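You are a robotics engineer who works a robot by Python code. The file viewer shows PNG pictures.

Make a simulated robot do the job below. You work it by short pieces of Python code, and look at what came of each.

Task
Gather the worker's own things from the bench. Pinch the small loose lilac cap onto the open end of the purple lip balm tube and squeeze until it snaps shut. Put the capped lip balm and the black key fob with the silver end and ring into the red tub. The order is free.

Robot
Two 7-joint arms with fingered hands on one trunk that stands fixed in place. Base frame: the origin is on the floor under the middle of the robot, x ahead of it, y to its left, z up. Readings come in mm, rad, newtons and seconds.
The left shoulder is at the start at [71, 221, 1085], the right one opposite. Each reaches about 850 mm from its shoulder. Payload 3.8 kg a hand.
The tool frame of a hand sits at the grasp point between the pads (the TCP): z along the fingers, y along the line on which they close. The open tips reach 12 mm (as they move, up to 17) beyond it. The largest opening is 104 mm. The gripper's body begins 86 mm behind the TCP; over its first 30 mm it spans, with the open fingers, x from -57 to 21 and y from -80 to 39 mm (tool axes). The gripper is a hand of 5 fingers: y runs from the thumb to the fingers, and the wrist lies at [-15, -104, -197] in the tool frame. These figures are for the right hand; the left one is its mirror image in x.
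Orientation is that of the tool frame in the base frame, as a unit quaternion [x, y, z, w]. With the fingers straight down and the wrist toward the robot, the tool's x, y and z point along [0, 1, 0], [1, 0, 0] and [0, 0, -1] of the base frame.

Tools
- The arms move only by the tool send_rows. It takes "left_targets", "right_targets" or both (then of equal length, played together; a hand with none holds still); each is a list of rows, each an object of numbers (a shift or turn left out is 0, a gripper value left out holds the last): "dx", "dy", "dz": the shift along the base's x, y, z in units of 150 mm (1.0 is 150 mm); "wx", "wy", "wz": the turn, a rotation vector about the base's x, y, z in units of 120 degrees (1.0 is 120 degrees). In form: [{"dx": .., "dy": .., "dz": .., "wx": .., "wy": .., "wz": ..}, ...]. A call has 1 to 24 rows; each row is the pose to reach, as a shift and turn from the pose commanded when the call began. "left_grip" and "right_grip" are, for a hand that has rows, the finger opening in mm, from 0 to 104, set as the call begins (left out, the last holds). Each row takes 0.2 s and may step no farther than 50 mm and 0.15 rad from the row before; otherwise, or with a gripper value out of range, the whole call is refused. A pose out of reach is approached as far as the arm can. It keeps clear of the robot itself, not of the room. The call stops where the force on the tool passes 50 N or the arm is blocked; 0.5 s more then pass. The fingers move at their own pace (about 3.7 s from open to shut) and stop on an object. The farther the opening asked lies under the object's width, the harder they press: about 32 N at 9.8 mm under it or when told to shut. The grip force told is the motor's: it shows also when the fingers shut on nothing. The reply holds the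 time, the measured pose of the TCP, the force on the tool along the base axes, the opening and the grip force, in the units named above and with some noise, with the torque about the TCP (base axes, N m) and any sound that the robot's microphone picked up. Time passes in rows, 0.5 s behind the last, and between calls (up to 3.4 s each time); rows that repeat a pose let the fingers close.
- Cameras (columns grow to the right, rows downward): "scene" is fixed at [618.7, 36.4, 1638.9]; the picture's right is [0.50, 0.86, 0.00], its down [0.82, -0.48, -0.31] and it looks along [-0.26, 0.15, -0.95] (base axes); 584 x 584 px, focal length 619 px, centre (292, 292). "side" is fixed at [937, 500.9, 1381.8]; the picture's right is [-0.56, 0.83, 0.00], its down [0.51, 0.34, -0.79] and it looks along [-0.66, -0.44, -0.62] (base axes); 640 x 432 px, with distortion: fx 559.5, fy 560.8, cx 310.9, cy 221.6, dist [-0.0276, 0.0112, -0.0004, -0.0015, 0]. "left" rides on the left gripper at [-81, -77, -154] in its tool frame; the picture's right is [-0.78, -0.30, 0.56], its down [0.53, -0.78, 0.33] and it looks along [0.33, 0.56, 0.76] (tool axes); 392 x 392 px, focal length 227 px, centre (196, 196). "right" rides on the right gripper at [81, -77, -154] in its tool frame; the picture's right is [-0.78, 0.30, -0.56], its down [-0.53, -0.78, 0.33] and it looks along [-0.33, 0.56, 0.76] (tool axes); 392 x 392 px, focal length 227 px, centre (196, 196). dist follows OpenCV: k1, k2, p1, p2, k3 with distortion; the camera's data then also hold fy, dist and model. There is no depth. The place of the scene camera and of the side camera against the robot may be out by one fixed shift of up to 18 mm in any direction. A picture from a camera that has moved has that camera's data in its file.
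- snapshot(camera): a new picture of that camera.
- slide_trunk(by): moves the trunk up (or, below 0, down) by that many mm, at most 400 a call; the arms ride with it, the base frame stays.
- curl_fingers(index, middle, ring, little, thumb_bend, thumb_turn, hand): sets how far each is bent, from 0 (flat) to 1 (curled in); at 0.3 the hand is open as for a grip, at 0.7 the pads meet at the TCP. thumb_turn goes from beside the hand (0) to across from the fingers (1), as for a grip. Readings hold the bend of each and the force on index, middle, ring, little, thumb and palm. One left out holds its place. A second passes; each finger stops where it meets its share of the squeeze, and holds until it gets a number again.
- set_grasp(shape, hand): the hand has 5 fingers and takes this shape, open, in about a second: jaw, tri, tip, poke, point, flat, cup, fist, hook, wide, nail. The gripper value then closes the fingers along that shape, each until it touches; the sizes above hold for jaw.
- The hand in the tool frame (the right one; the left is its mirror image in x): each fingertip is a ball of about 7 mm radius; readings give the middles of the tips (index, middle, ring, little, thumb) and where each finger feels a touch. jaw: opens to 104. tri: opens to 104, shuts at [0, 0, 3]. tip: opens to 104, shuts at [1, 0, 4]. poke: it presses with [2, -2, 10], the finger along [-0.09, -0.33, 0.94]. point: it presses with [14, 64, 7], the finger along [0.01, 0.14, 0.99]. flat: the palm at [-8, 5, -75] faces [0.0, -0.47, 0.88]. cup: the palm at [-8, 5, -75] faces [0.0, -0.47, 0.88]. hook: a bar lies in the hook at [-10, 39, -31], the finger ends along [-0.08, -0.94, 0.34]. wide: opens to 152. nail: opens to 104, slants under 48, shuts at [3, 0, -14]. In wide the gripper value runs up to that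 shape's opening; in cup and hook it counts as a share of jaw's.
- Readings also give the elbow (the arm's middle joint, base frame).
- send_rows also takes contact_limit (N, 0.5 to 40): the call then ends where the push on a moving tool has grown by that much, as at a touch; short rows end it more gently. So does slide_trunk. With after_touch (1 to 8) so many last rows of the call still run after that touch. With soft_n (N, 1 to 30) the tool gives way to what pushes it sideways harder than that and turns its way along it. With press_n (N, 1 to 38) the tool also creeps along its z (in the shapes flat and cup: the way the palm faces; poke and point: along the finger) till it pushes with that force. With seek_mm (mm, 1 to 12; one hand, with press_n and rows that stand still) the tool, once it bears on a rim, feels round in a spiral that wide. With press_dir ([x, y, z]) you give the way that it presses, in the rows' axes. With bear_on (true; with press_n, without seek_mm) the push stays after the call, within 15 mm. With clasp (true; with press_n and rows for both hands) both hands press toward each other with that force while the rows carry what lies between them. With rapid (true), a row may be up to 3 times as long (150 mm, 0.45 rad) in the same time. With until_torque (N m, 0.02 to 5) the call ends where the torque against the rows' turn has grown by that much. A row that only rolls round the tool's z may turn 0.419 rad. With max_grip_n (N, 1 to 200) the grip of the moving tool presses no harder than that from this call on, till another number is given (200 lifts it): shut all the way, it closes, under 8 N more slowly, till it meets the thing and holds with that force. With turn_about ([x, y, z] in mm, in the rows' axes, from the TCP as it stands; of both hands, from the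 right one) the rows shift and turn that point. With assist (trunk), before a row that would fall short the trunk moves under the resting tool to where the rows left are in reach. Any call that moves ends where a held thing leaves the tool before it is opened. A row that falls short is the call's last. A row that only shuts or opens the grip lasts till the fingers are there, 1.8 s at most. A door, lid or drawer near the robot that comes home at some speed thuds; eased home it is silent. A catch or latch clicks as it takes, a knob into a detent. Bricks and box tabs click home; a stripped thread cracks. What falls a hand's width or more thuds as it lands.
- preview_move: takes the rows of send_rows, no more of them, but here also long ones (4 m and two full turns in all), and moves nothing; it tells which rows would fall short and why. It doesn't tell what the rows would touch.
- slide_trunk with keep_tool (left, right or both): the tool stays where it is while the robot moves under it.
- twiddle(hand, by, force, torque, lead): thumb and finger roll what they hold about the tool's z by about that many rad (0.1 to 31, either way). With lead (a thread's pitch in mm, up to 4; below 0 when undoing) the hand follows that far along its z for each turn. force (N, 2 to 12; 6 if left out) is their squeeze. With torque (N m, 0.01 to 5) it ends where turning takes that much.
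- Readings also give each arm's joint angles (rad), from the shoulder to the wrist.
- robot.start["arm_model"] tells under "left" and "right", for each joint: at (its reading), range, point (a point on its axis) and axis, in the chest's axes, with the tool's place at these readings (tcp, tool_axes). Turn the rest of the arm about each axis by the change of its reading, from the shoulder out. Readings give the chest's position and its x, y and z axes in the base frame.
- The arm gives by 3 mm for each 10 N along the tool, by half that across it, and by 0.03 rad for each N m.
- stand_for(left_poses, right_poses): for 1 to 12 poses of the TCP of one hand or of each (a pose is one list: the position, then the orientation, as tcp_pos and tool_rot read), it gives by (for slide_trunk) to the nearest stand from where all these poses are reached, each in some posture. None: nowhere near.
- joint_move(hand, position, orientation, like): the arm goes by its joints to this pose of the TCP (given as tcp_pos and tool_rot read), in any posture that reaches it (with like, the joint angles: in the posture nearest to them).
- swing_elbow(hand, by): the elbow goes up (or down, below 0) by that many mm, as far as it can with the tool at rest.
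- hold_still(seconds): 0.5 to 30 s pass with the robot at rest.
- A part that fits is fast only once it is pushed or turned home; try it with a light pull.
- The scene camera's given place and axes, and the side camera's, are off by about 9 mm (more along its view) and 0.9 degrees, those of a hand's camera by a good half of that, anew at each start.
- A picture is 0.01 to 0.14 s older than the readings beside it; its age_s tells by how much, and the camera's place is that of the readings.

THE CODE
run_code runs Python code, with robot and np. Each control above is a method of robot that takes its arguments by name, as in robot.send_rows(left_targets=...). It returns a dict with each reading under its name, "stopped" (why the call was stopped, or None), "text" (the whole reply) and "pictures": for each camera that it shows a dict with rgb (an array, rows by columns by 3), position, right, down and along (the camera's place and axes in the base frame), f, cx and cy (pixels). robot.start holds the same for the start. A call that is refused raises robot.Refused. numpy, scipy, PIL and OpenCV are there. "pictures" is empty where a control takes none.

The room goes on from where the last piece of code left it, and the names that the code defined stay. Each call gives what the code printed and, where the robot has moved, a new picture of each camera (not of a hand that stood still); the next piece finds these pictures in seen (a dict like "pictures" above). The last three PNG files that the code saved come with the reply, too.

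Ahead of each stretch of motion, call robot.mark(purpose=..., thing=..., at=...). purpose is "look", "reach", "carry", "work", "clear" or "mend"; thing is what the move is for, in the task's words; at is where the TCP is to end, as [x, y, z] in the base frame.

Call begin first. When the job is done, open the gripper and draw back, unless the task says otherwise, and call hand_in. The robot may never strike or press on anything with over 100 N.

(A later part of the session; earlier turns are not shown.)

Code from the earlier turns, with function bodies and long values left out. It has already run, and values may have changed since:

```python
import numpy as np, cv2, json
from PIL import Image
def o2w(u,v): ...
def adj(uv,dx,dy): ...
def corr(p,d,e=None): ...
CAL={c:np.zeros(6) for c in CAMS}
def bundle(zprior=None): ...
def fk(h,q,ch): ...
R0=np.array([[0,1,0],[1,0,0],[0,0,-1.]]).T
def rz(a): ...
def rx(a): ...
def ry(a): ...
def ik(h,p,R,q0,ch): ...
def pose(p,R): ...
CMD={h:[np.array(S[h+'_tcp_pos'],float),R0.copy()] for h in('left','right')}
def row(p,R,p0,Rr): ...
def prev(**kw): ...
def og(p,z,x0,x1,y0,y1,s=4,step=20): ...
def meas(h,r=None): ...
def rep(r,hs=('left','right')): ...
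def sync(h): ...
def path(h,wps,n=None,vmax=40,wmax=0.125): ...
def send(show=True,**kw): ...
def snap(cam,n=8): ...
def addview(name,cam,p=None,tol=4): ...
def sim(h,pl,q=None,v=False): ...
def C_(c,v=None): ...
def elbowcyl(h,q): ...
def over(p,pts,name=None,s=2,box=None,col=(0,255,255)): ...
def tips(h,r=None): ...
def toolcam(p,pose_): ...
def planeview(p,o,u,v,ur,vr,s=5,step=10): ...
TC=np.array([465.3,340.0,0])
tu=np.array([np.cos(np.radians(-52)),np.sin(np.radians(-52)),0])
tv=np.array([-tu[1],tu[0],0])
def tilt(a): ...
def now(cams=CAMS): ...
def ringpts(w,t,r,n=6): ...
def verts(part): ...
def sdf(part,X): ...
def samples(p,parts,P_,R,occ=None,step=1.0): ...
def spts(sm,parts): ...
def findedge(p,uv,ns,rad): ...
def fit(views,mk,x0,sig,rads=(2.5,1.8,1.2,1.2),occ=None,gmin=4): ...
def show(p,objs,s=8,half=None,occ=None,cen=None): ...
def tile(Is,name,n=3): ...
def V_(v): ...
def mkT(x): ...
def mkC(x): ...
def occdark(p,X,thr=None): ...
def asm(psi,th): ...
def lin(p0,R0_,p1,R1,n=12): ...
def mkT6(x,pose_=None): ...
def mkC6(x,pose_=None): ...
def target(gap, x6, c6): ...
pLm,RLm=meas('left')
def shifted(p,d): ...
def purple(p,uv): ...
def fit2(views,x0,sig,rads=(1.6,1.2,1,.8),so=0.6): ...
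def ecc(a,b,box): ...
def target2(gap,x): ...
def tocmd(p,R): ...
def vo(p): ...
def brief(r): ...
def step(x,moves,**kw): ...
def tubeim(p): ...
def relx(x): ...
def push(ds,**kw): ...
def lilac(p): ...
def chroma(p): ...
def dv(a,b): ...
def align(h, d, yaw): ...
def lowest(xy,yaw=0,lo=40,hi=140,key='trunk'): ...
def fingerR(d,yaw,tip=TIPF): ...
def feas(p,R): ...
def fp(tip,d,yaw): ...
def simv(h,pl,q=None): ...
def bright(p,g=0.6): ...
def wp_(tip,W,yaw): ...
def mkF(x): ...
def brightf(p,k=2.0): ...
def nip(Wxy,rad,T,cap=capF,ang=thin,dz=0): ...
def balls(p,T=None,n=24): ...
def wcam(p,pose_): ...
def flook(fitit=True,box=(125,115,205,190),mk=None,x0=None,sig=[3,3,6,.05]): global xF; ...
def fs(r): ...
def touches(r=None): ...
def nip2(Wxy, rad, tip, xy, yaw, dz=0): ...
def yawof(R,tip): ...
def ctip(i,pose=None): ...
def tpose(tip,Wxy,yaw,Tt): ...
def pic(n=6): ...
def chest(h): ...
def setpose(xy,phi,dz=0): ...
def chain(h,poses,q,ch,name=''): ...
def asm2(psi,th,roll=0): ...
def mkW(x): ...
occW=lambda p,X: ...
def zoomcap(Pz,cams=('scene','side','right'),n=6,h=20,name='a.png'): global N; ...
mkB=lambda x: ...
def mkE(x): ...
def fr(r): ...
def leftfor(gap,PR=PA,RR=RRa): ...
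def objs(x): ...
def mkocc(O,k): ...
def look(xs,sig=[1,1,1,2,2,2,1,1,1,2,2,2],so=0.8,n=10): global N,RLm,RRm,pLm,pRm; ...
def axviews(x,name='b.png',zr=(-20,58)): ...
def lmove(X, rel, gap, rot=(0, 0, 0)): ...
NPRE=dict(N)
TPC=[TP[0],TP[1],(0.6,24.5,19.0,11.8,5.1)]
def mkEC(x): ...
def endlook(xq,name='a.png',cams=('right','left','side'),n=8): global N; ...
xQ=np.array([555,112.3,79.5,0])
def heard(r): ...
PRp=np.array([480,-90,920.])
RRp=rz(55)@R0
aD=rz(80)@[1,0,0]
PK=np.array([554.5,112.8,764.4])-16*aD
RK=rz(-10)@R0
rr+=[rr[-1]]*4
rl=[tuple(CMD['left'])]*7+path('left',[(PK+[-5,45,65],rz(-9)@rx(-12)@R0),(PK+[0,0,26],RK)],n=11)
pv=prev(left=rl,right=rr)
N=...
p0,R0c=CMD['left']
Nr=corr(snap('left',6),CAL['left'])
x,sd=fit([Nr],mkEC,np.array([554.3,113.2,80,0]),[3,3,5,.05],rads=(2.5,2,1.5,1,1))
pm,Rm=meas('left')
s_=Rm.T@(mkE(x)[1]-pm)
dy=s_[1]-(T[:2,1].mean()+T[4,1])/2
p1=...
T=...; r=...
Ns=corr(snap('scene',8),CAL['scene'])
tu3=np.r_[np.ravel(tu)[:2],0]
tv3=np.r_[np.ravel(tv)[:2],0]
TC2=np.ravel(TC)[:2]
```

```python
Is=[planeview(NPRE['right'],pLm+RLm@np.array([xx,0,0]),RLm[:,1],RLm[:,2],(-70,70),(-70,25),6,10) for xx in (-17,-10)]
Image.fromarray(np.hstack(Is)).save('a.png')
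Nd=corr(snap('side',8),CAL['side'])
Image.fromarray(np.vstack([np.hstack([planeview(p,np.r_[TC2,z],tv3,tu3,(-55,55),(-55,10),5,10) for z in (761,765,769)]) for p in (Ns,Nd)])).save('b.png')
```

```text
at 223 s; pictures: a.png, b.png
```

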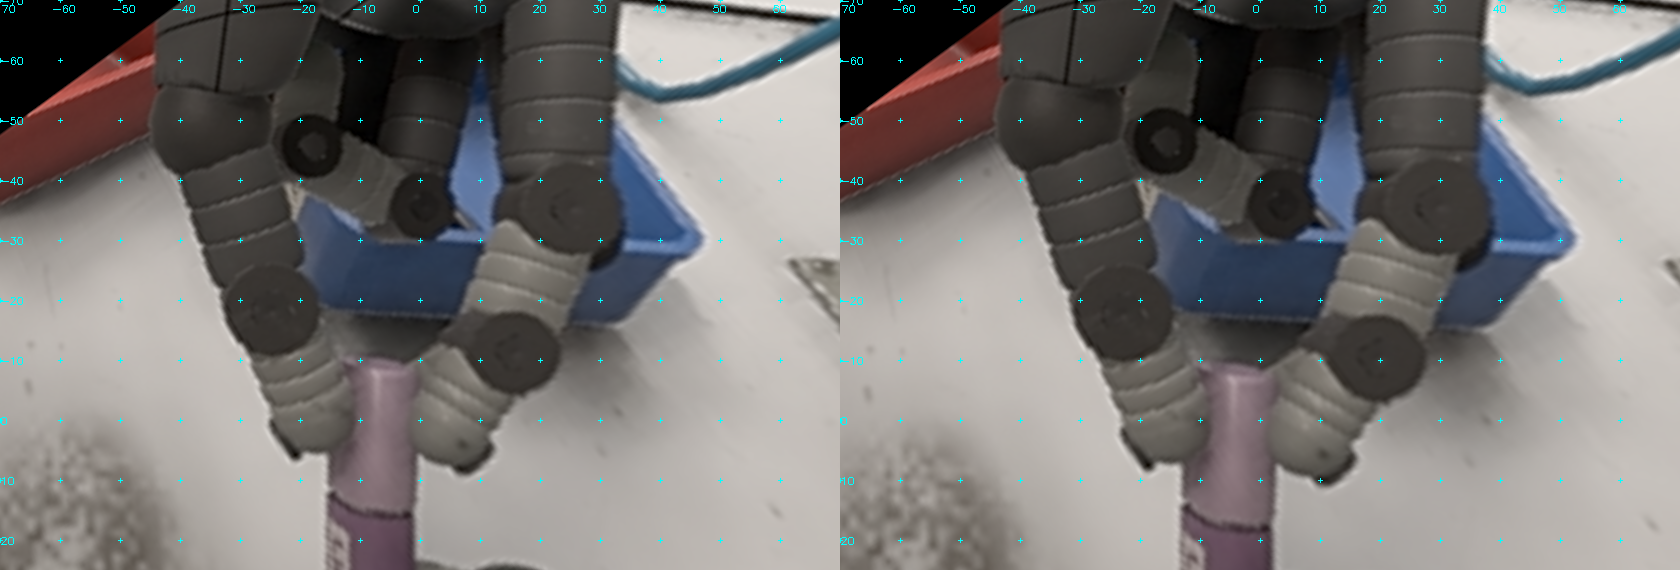

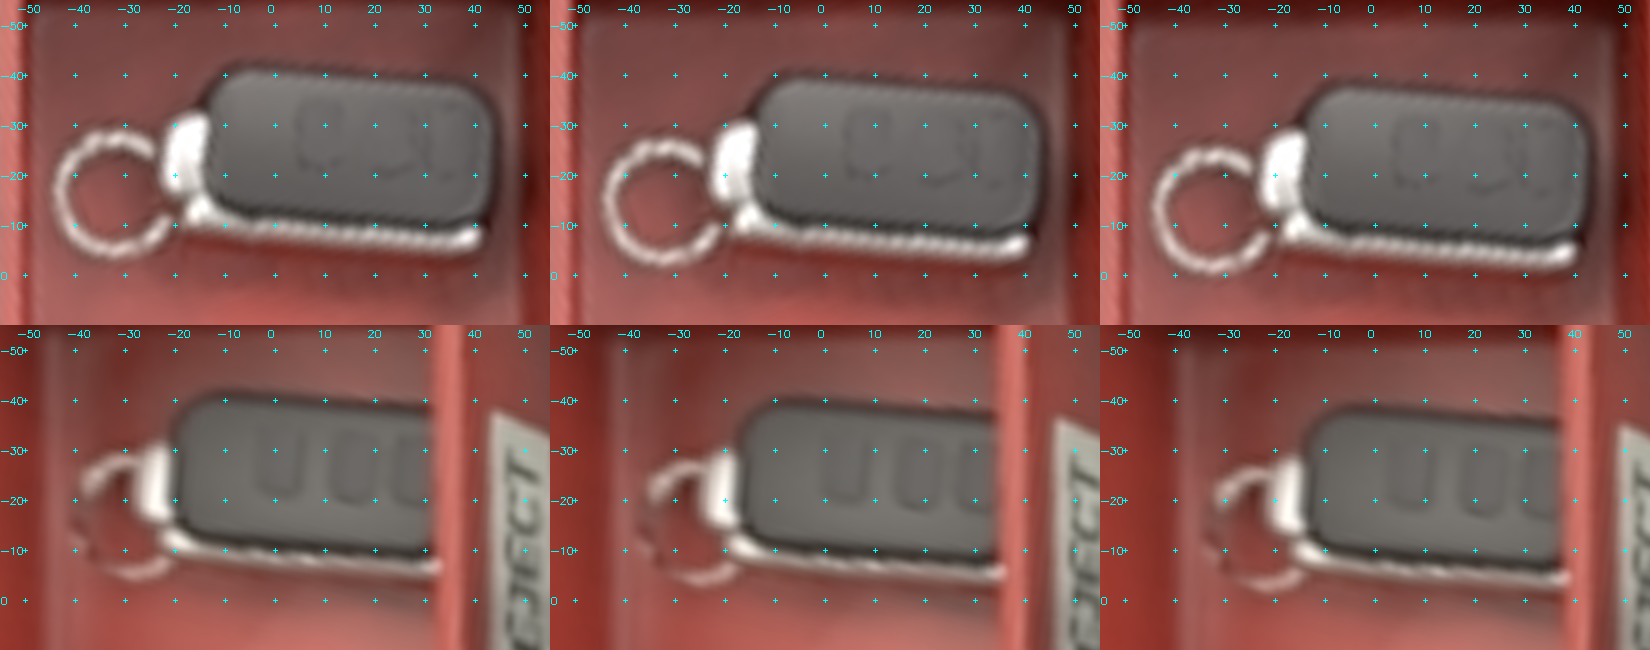

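```python
PB=np.r_[TC2,765.6]+19*tu3-4*tv3; RB=tilt(-5)@rz(-52)@R0
robot.mark(purpose="carry",thing="capped lip balm into the red tub",at=[float(v) for v in PB])
p0,R0c=CMD['left']
rows=path('left',[(p0+[-2,6,40],rz(-2)@R0c),([500,240,835],rz(-38)@R0),(PB+[0,0,58],RB),(PB+[0,0,32],RB)],n=15,vmax=30)
pv=prev(left=rows); print(pv); simv('left',rows); print(RB[:,2]@tu3,[p.round().tolist() for p,R in rows])
```

```text
every row is in reach
left fingertips at the last pose, as now bent (base frame): [[473.0, 308.0, 795.0], [488.0, 319.0, 795.0], [486.0, 347.0, 862.0], [495.0, 354.0, 867.0], [467.0, 331.0, 794.0]]
[ 0.88  0.62 -0.82  1.93  0.51 -1.39  0.7 ] 0.0 E [240. 374. 900.] W [450. 134. 985.] tip [650.  90. 801.] cam [458.  35. 941.]
[ 0.89  0.69 -0.76  1.98  0.64 -1.38  0.59] 0.0 E [236. 391. 913.] W [ 448.  159. 1010.] tip [644.  96. 827.] cam [447.  59. 967.]
[ 0.84  0.87 -0.66  2.05  0.86 -1.29  0.39] 0.0 E [208. 432. 934.] W [ 440.  216. 1024.] tip [624. 125. 840.] cam [424. 118. 980.]
[ 0.73  1.08 -0.53  2.07  1.13 -1.16  0.13] 0.0 E [167. 471. 966.] W [ 430.  284. 1031.] tip [599. 167. 848.] cam [400. 189. 988.]
[ 0.57  1.29 -0.4   2.04  1.45 -1.   -0.2 ] 0.0 E [ 127.  498. 1008.] W [ 421.  350. 1029.] tip [574. 207. 851.] cam [378. 259. 987.]
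[ 0.4   1.56 -0.38  1.95  1.92 -0.79 -0.69] 0.0 E [ 100.  513. 1075.] W [ 410.  418. 1017.] tip [548. 249. 849.] cam [357. 332. 976.]
[ 0.38  1.53 -0.4   1.9   1.97 -0.78 -0.82] 0.0 E [ 101.  512. 1066.] W [411. 427. 994.] tip [543. 251. 829.] cam [355. 344. 953.]
[ 0.37  1.51 -0.41  1.9   1.96 -0.77 -0.82] 0.0 E [ 102.  512. 1060.] W [411. 427. 985.] tip [543. 251. 820.] cam [355. 344. 944.]
0.08715574274765818 [[550.0, 98.0, 771.0], [549.0, 99.0, 787.0], [548.0, 104.0, 803.0], [544.0, 115.0, 813.0], [537.0, 134.0, 820.0], [528.0, 158.0, 826.0], [519.0, 186.0, 831.0], [509.0, 214.0, 834.0], [500.0, 239.0, 835.0], [492.0, 266.0, 834.0], [482.0, 296.0, 832.0], [475.0, 318.0, 827.0], [474.0, 323.0, 821.0], [474.0, 323.0, 806.0], [474.0, 323.0, 798.0]]
at 223 s; pictures: scene, side
```

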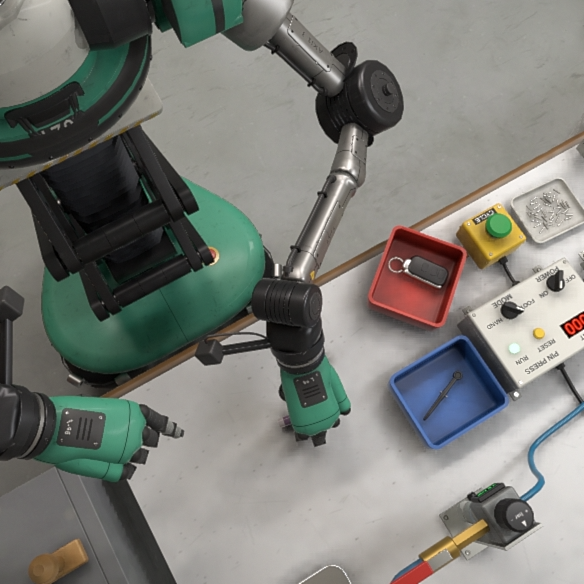

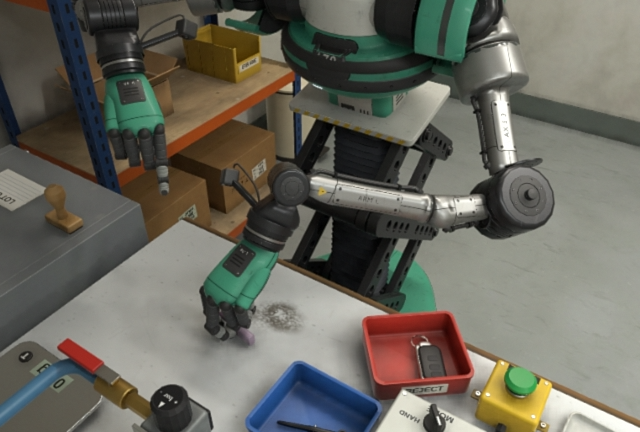

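```python
r=send(left=rows,show=False); T=fs(r); print(heard(r))
pm,Rm=meas('left'); print('u,v',(pm-np.r_[TC2,0])@tu3,(pm-np.r_[TC2,0])@tv3)
zoomcap(pm-[0,0,8],('left','side','scene'),h=62)
```

```text
left err [ 1.354 -0.265  0.5  ] [-0.195 -0.044 -0.046]
226.3 None bend [0.67, 0.68, 1.0] F [6.7, 5.6, 0.0] [-9.  10.   4.3  9.8 10.3  3.8] r [233.  231.6] d 18.8 [[-8.8, 5.4, 4.3], [8.4, 4.8, 4.1], None, None, [-0.8, -6.9, 3.2]] None [475.2, 322.3, 798.1]
[]
u,v 20.042838944562973 -3.0959016525576146
at 226 s; pictures: scene, left, side, a.png
```

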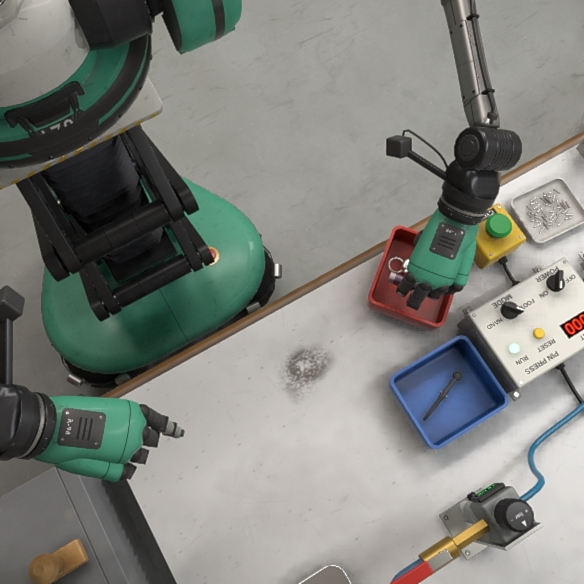

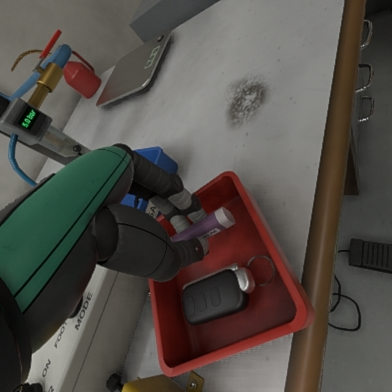

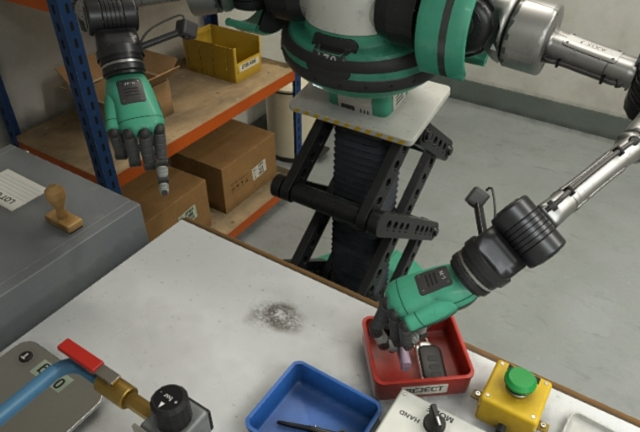

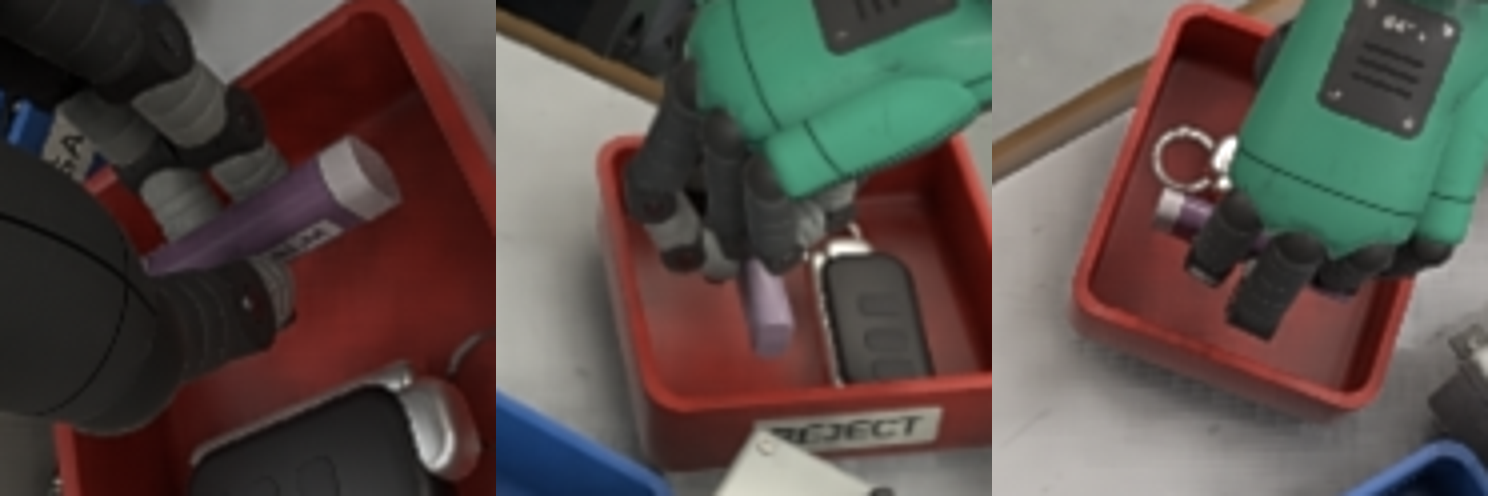

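```python
Is=[planeview(N['side'],np.r_[TC2,800]+tv3*v,tu3,np.array([0,0,-1.]),(-20,80),(-60,30),6,10) for v in (6,14)]
Is.append(planeview(N['scene'],np.r_[TC2,828],tu3,tv3,(-20,80),(-45,45),6,10))
Image.fromarray(np.hstack(Is)).save('a.png')
```

```text
at 226 s; pictures: a.png
```

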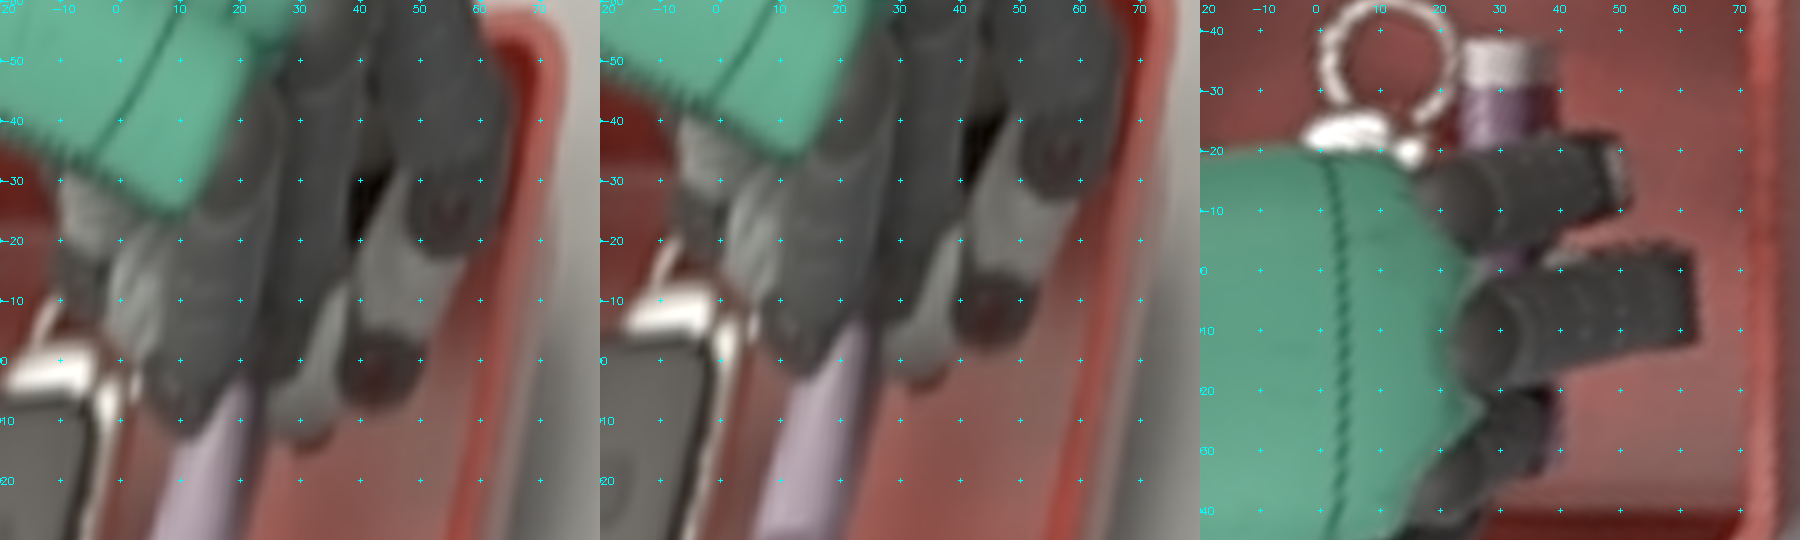

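```python
p0,R0c=CMD['left']; R1=tilt(-4)@R0c; p1=p0-3*tu3-1*tv3
rows=[(p0+(p1-p0)*.6+[0,0,-4],tilt(-2.5)@R0c)]+[(p1+[0,0,-z],R1) for z in (9,14,19,24,28,30.5,32,33,34,35)]
print(prev(left=rows))
r=send(left=rows,show=False,contact_limit=1.5); T=fs(r); print(r['left_contact_force'],r['left_finger forces'],heard(r))
pm,Rm=meas('left'); print('u,v',(pm-np.r_[TC2,0])@tu3,(pm-np.r_[TC2,0])@tv3)
zoomcap(pm,('left','side','scene'),h=62)
```

```text
every row is in reach
left fingertips at the last pose, as now bent (base frame): [[471.0, 309.0, 761.0], [485.0, 320.0, 761.0], [482.0, 350.0, 828.0], [490.0, 359.0, 833.0], [465.0, 332.0, 758.0]]
left err [ 0.989 -1.014  6.7  ] [ 0.147 -0.     0.04 ]
228.5 stopped in row 9 (left hand): the force on the tool changed by as much as was asked; the commanded pose now lies on the row's line, as far along as the tool got bend [0.68, 0.67, 1.0] F [7.0, 5.5, 0.0] [-9.4  9.   3.8  7.9  9.7  3.6] r [232.2 231.1] d 17.3 [[-9.0, 5.1, 4.4], [7.9, 5.4, 3.6], None, None, [-1.2, -7.9, 3.5]] None [472.2, 323.3, 769.3]
[0.8, -0.1, 1.4] [7.0, 5.5, 0.0, 0.0, 13.8, 0.1] []
u,v 17.407843764979276 -4.844272438052123
at 228 s; pictures: scene, left, side, a.png
```

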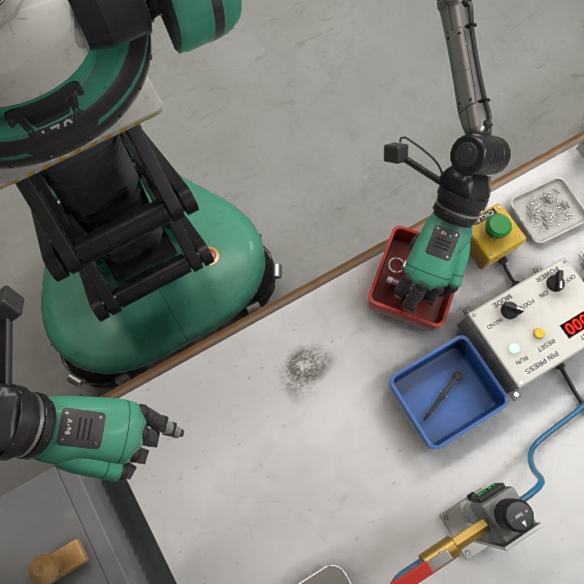

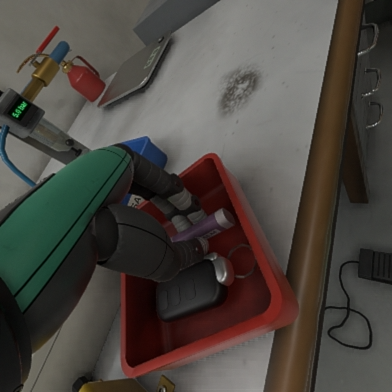

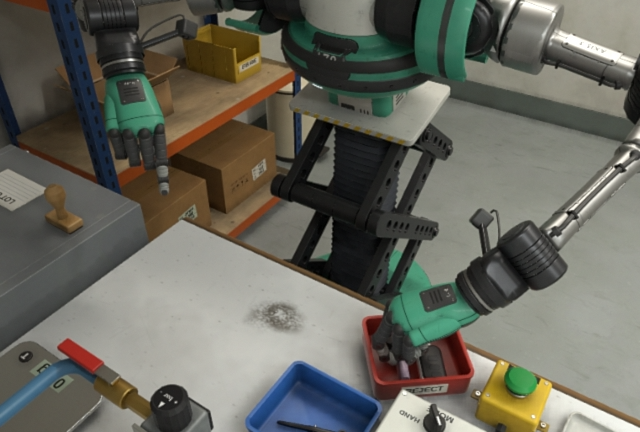

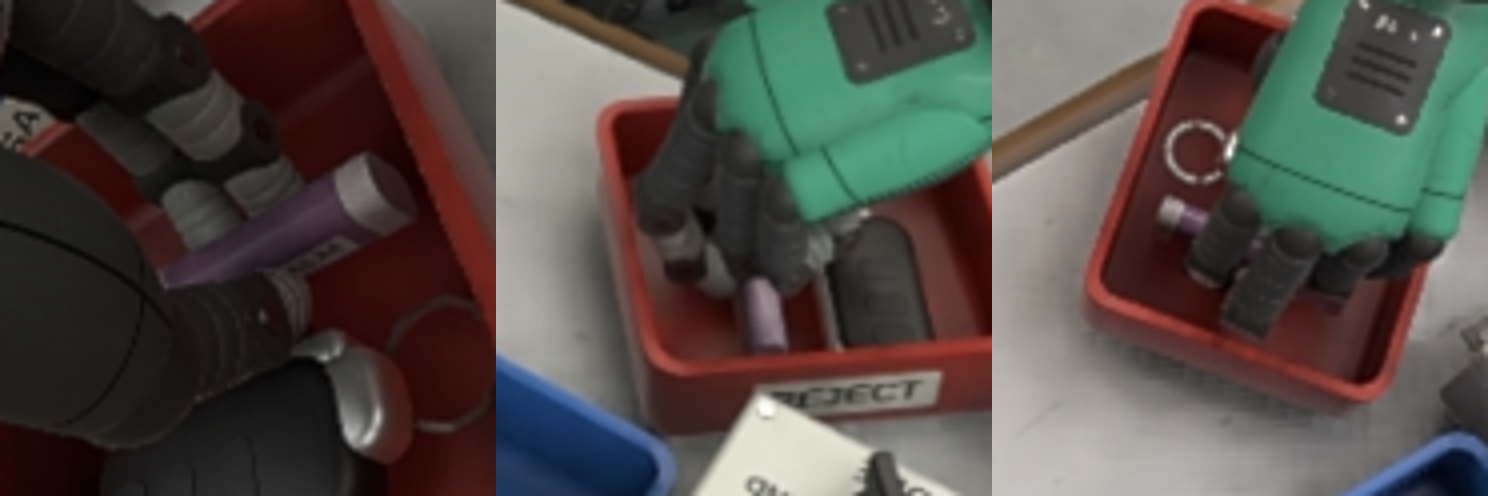

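```python
p0,R0c=CMD['left']; PE=np.array([400,330,900.])
robot.mark(purpose="clear",thing="capped lip balm in the red tub",at=[float(v) for v in PE])
rows=[(p0,R0c)]*3+[(p0+[0,0,z],R0c) for z in (3,10,22,38,52,60)]
r=send(left=rows,show=False,left_grip=18); T=fs(r); print(r['left_contact_force'],r['left_finger forces'],heard(r))
zoomcap(p0,('left','side','scene'),h=62)
```

```text
left err [-0.7 -0.7 -1.4] [ 0.037 -0.108  0.008]
231.5 None bend [0.62, 0.63, 0.95] F [0.1, 0.0, 0.0] [-8.7 15.9  3.7  8.1 16.8  4.3] r [235.4 235.3] d 16.8 None None [471.5, 322.6, 827.9]
[0.9, -0.4, 0.7] [0.1, 0.0, 0.0, 0.1, 0.0, 0.0] []
at 232 s; pictures: scene, left, side, a.png
```

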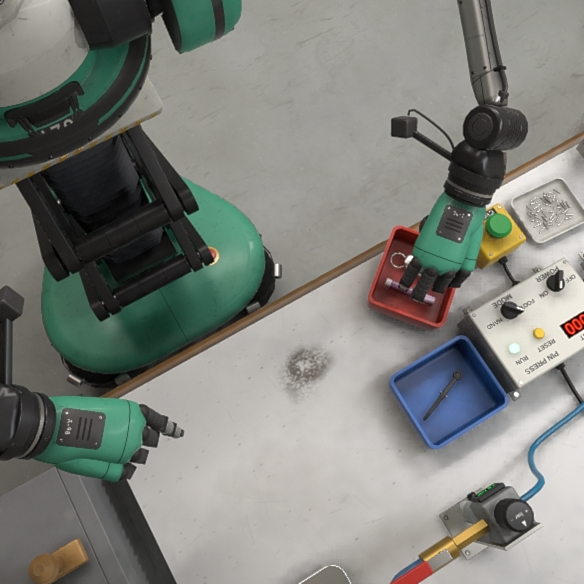

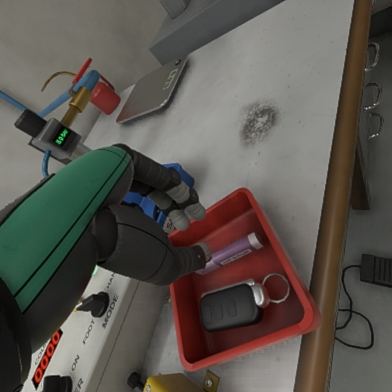

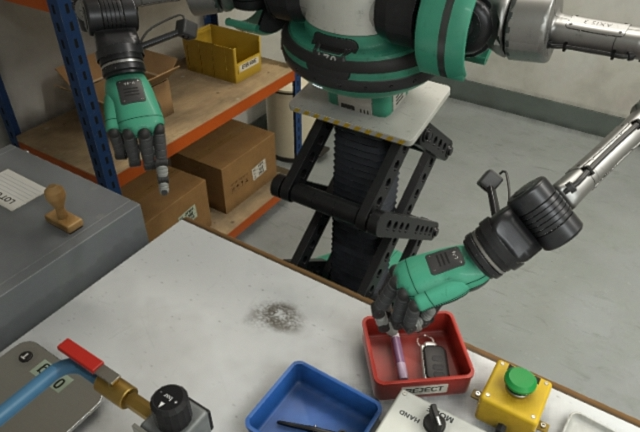

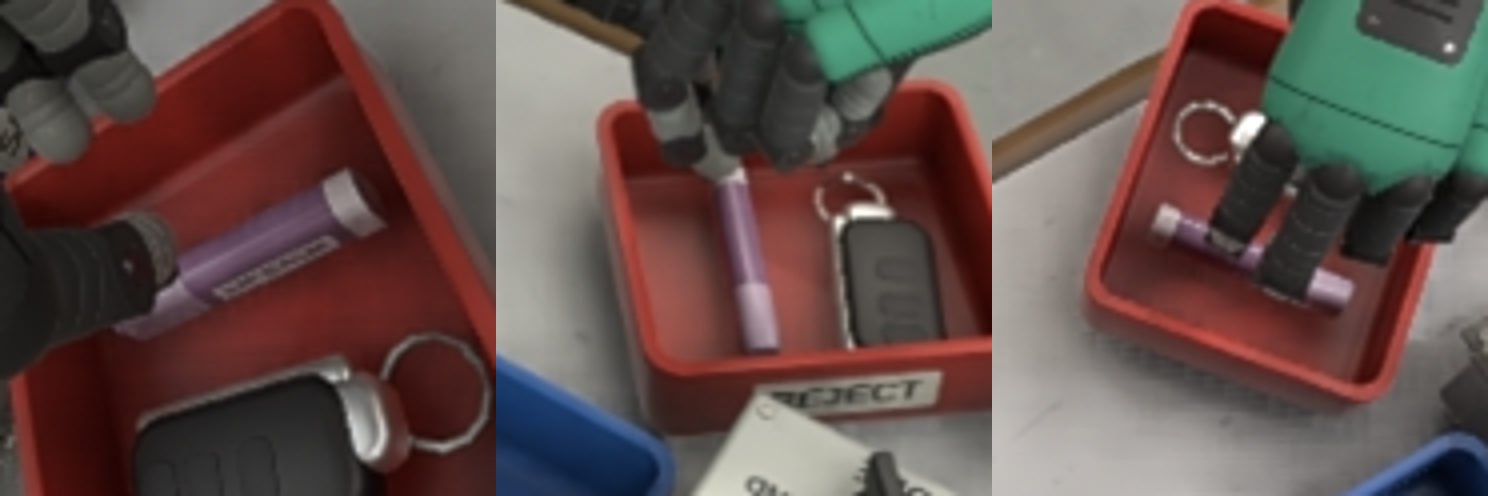

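```python
PE=np.array([375,300,915.]); robot.mark(purpose="clear",thing="capped lip balm in the red tub",at=[float(v) for v in PE])
rows=path('left',[(PE,CMD['left'][1])],n=7); pv=prev(left=rows); print(pv)
if pv.startswith('every'):
    r=send(left=rows,show=False,left_grip=60); T=fs(r); print(heard(r))
s0=robot.start['pictures']; F={c:snap(c,6) for c in ('scene','side','left')}
Image.fromarray(np.hstack([s0['scene']['rgb'],F['scene']['rgb']])).resize((1752,876),Image.BICUBIC).save('a.png')
Image.fromarray(np.hstack([s0['side']['rgb'],F['side']['rgb']])).save('b.png')
zoomcap(np.r_[TC2,760],('left','side','scene'),h=62,name='c.png')
```

```text
every row is in reach
left fingertips at the last pose, as now bent (base frame): [[377.0, 281.0, 913.0], [392.0, 291.0, 913.0], [385.0, 327.0, 967.0], [393.0, 336.0, 974.0], [365.0, 313.0, 908.0]]
left err [-1.6  0.  -1.2] [ 0.037 -0.108  0.008]
233.4 None bend [0.47, 0.47, 0.95] F [0.0, 0.0, 0.1] [-8.7 37.4  3.6  7.5 37.7  2.9] r [247.  245.6] d 16.2 None None [373.4, 300.0, 913.8]
[]
at 233 s; pictures: scene, left, side, a.png, b.png, c.png
```

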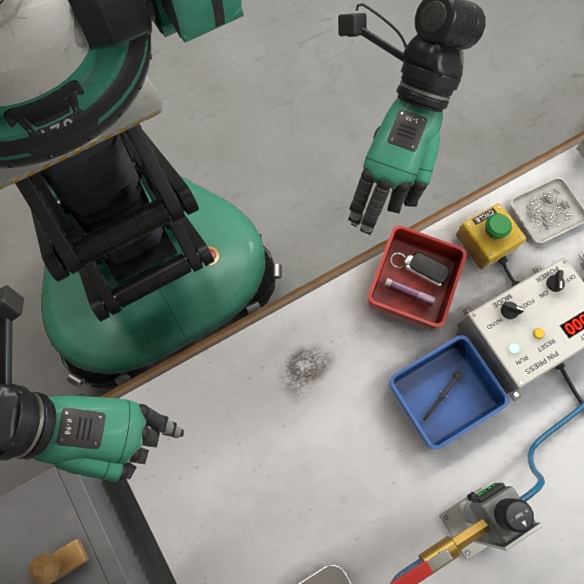

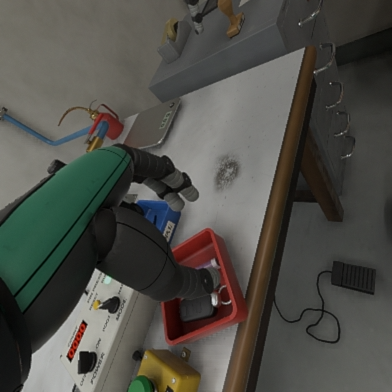

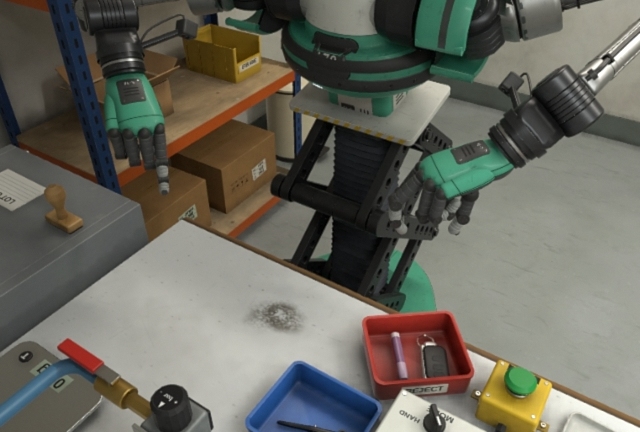

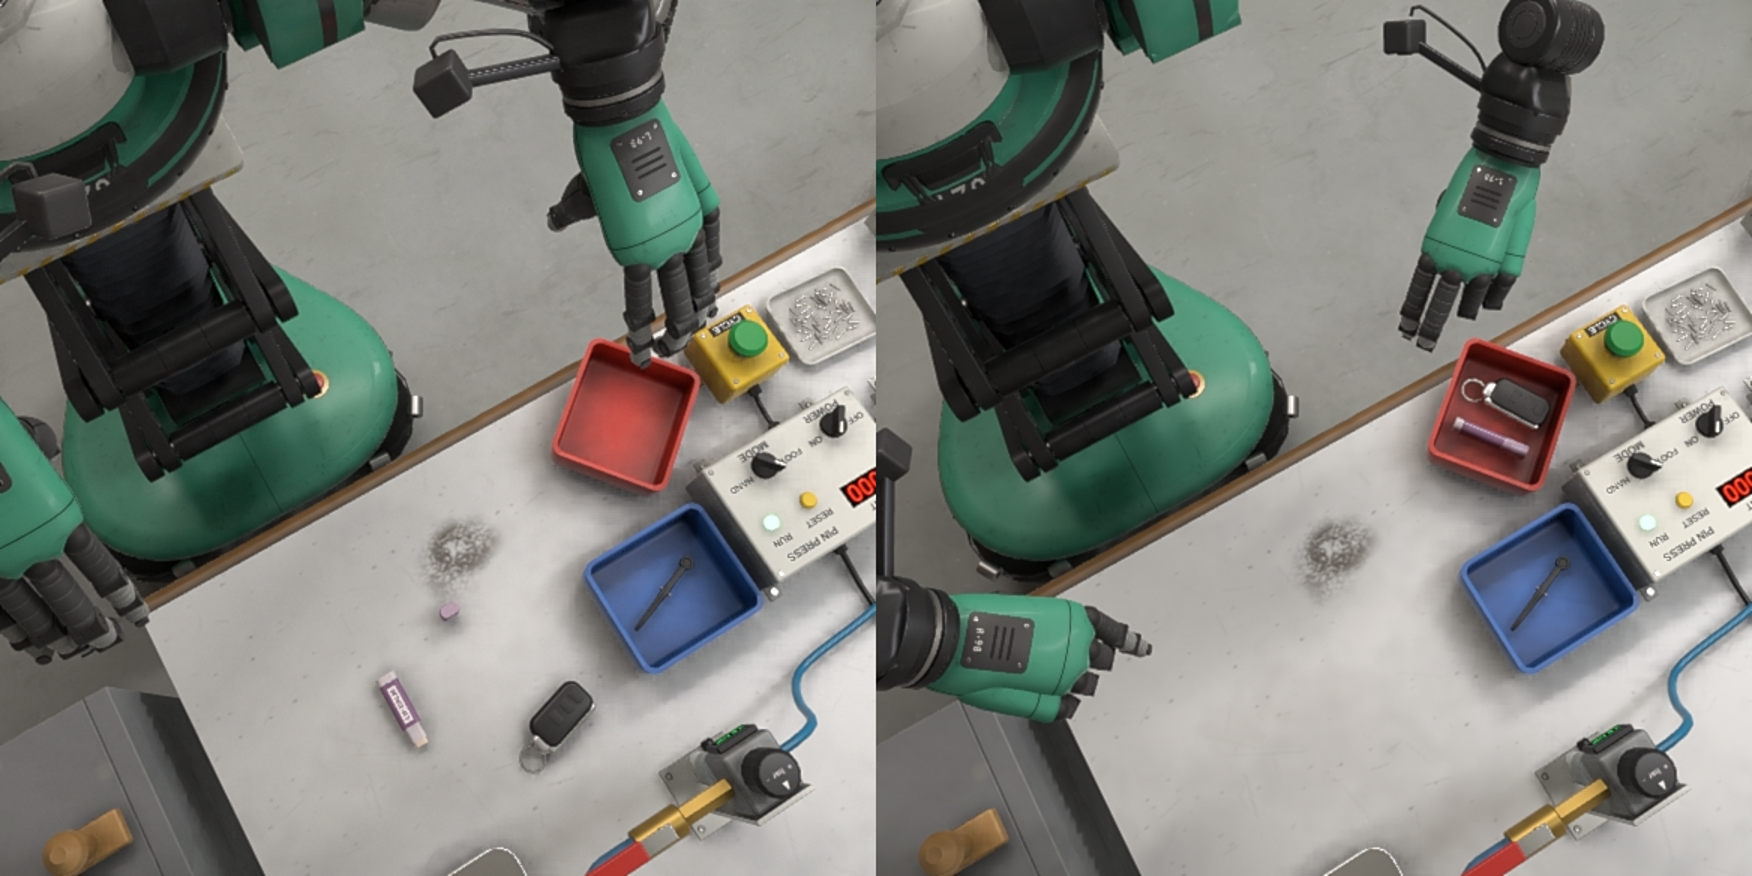

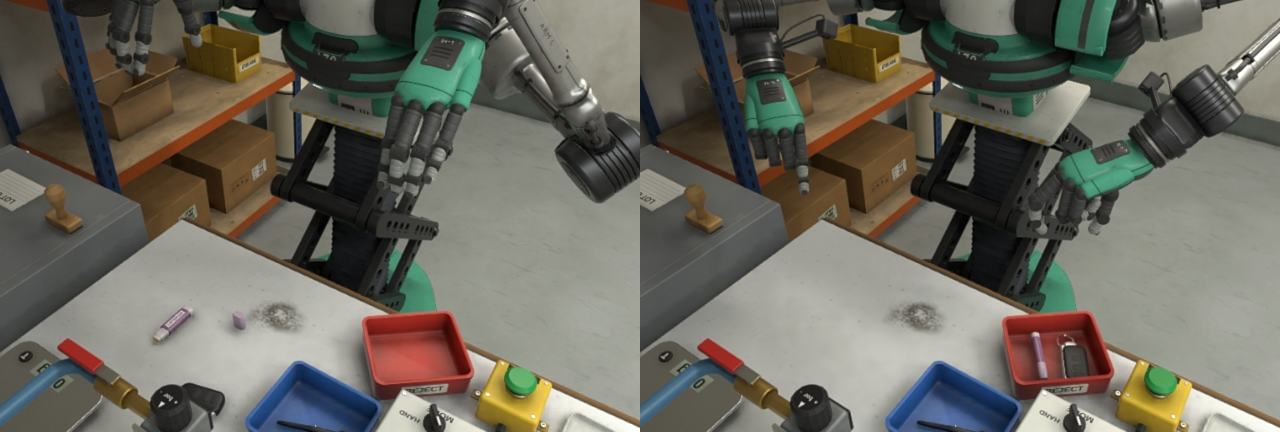

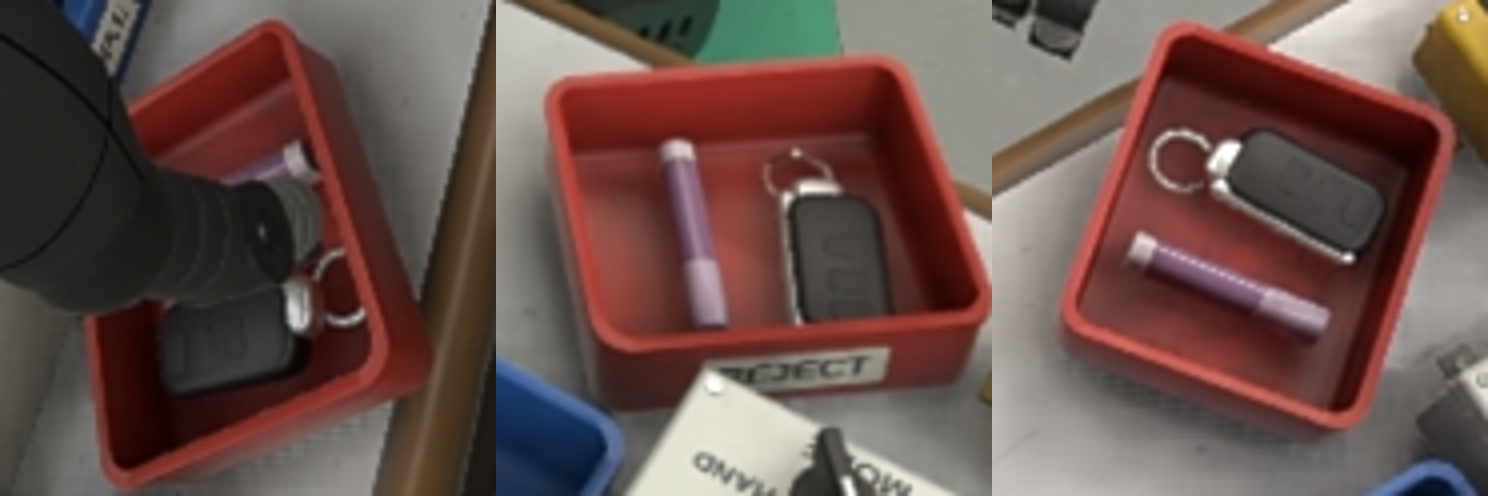

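Request:
hand_in()

```text
Handed in.
```

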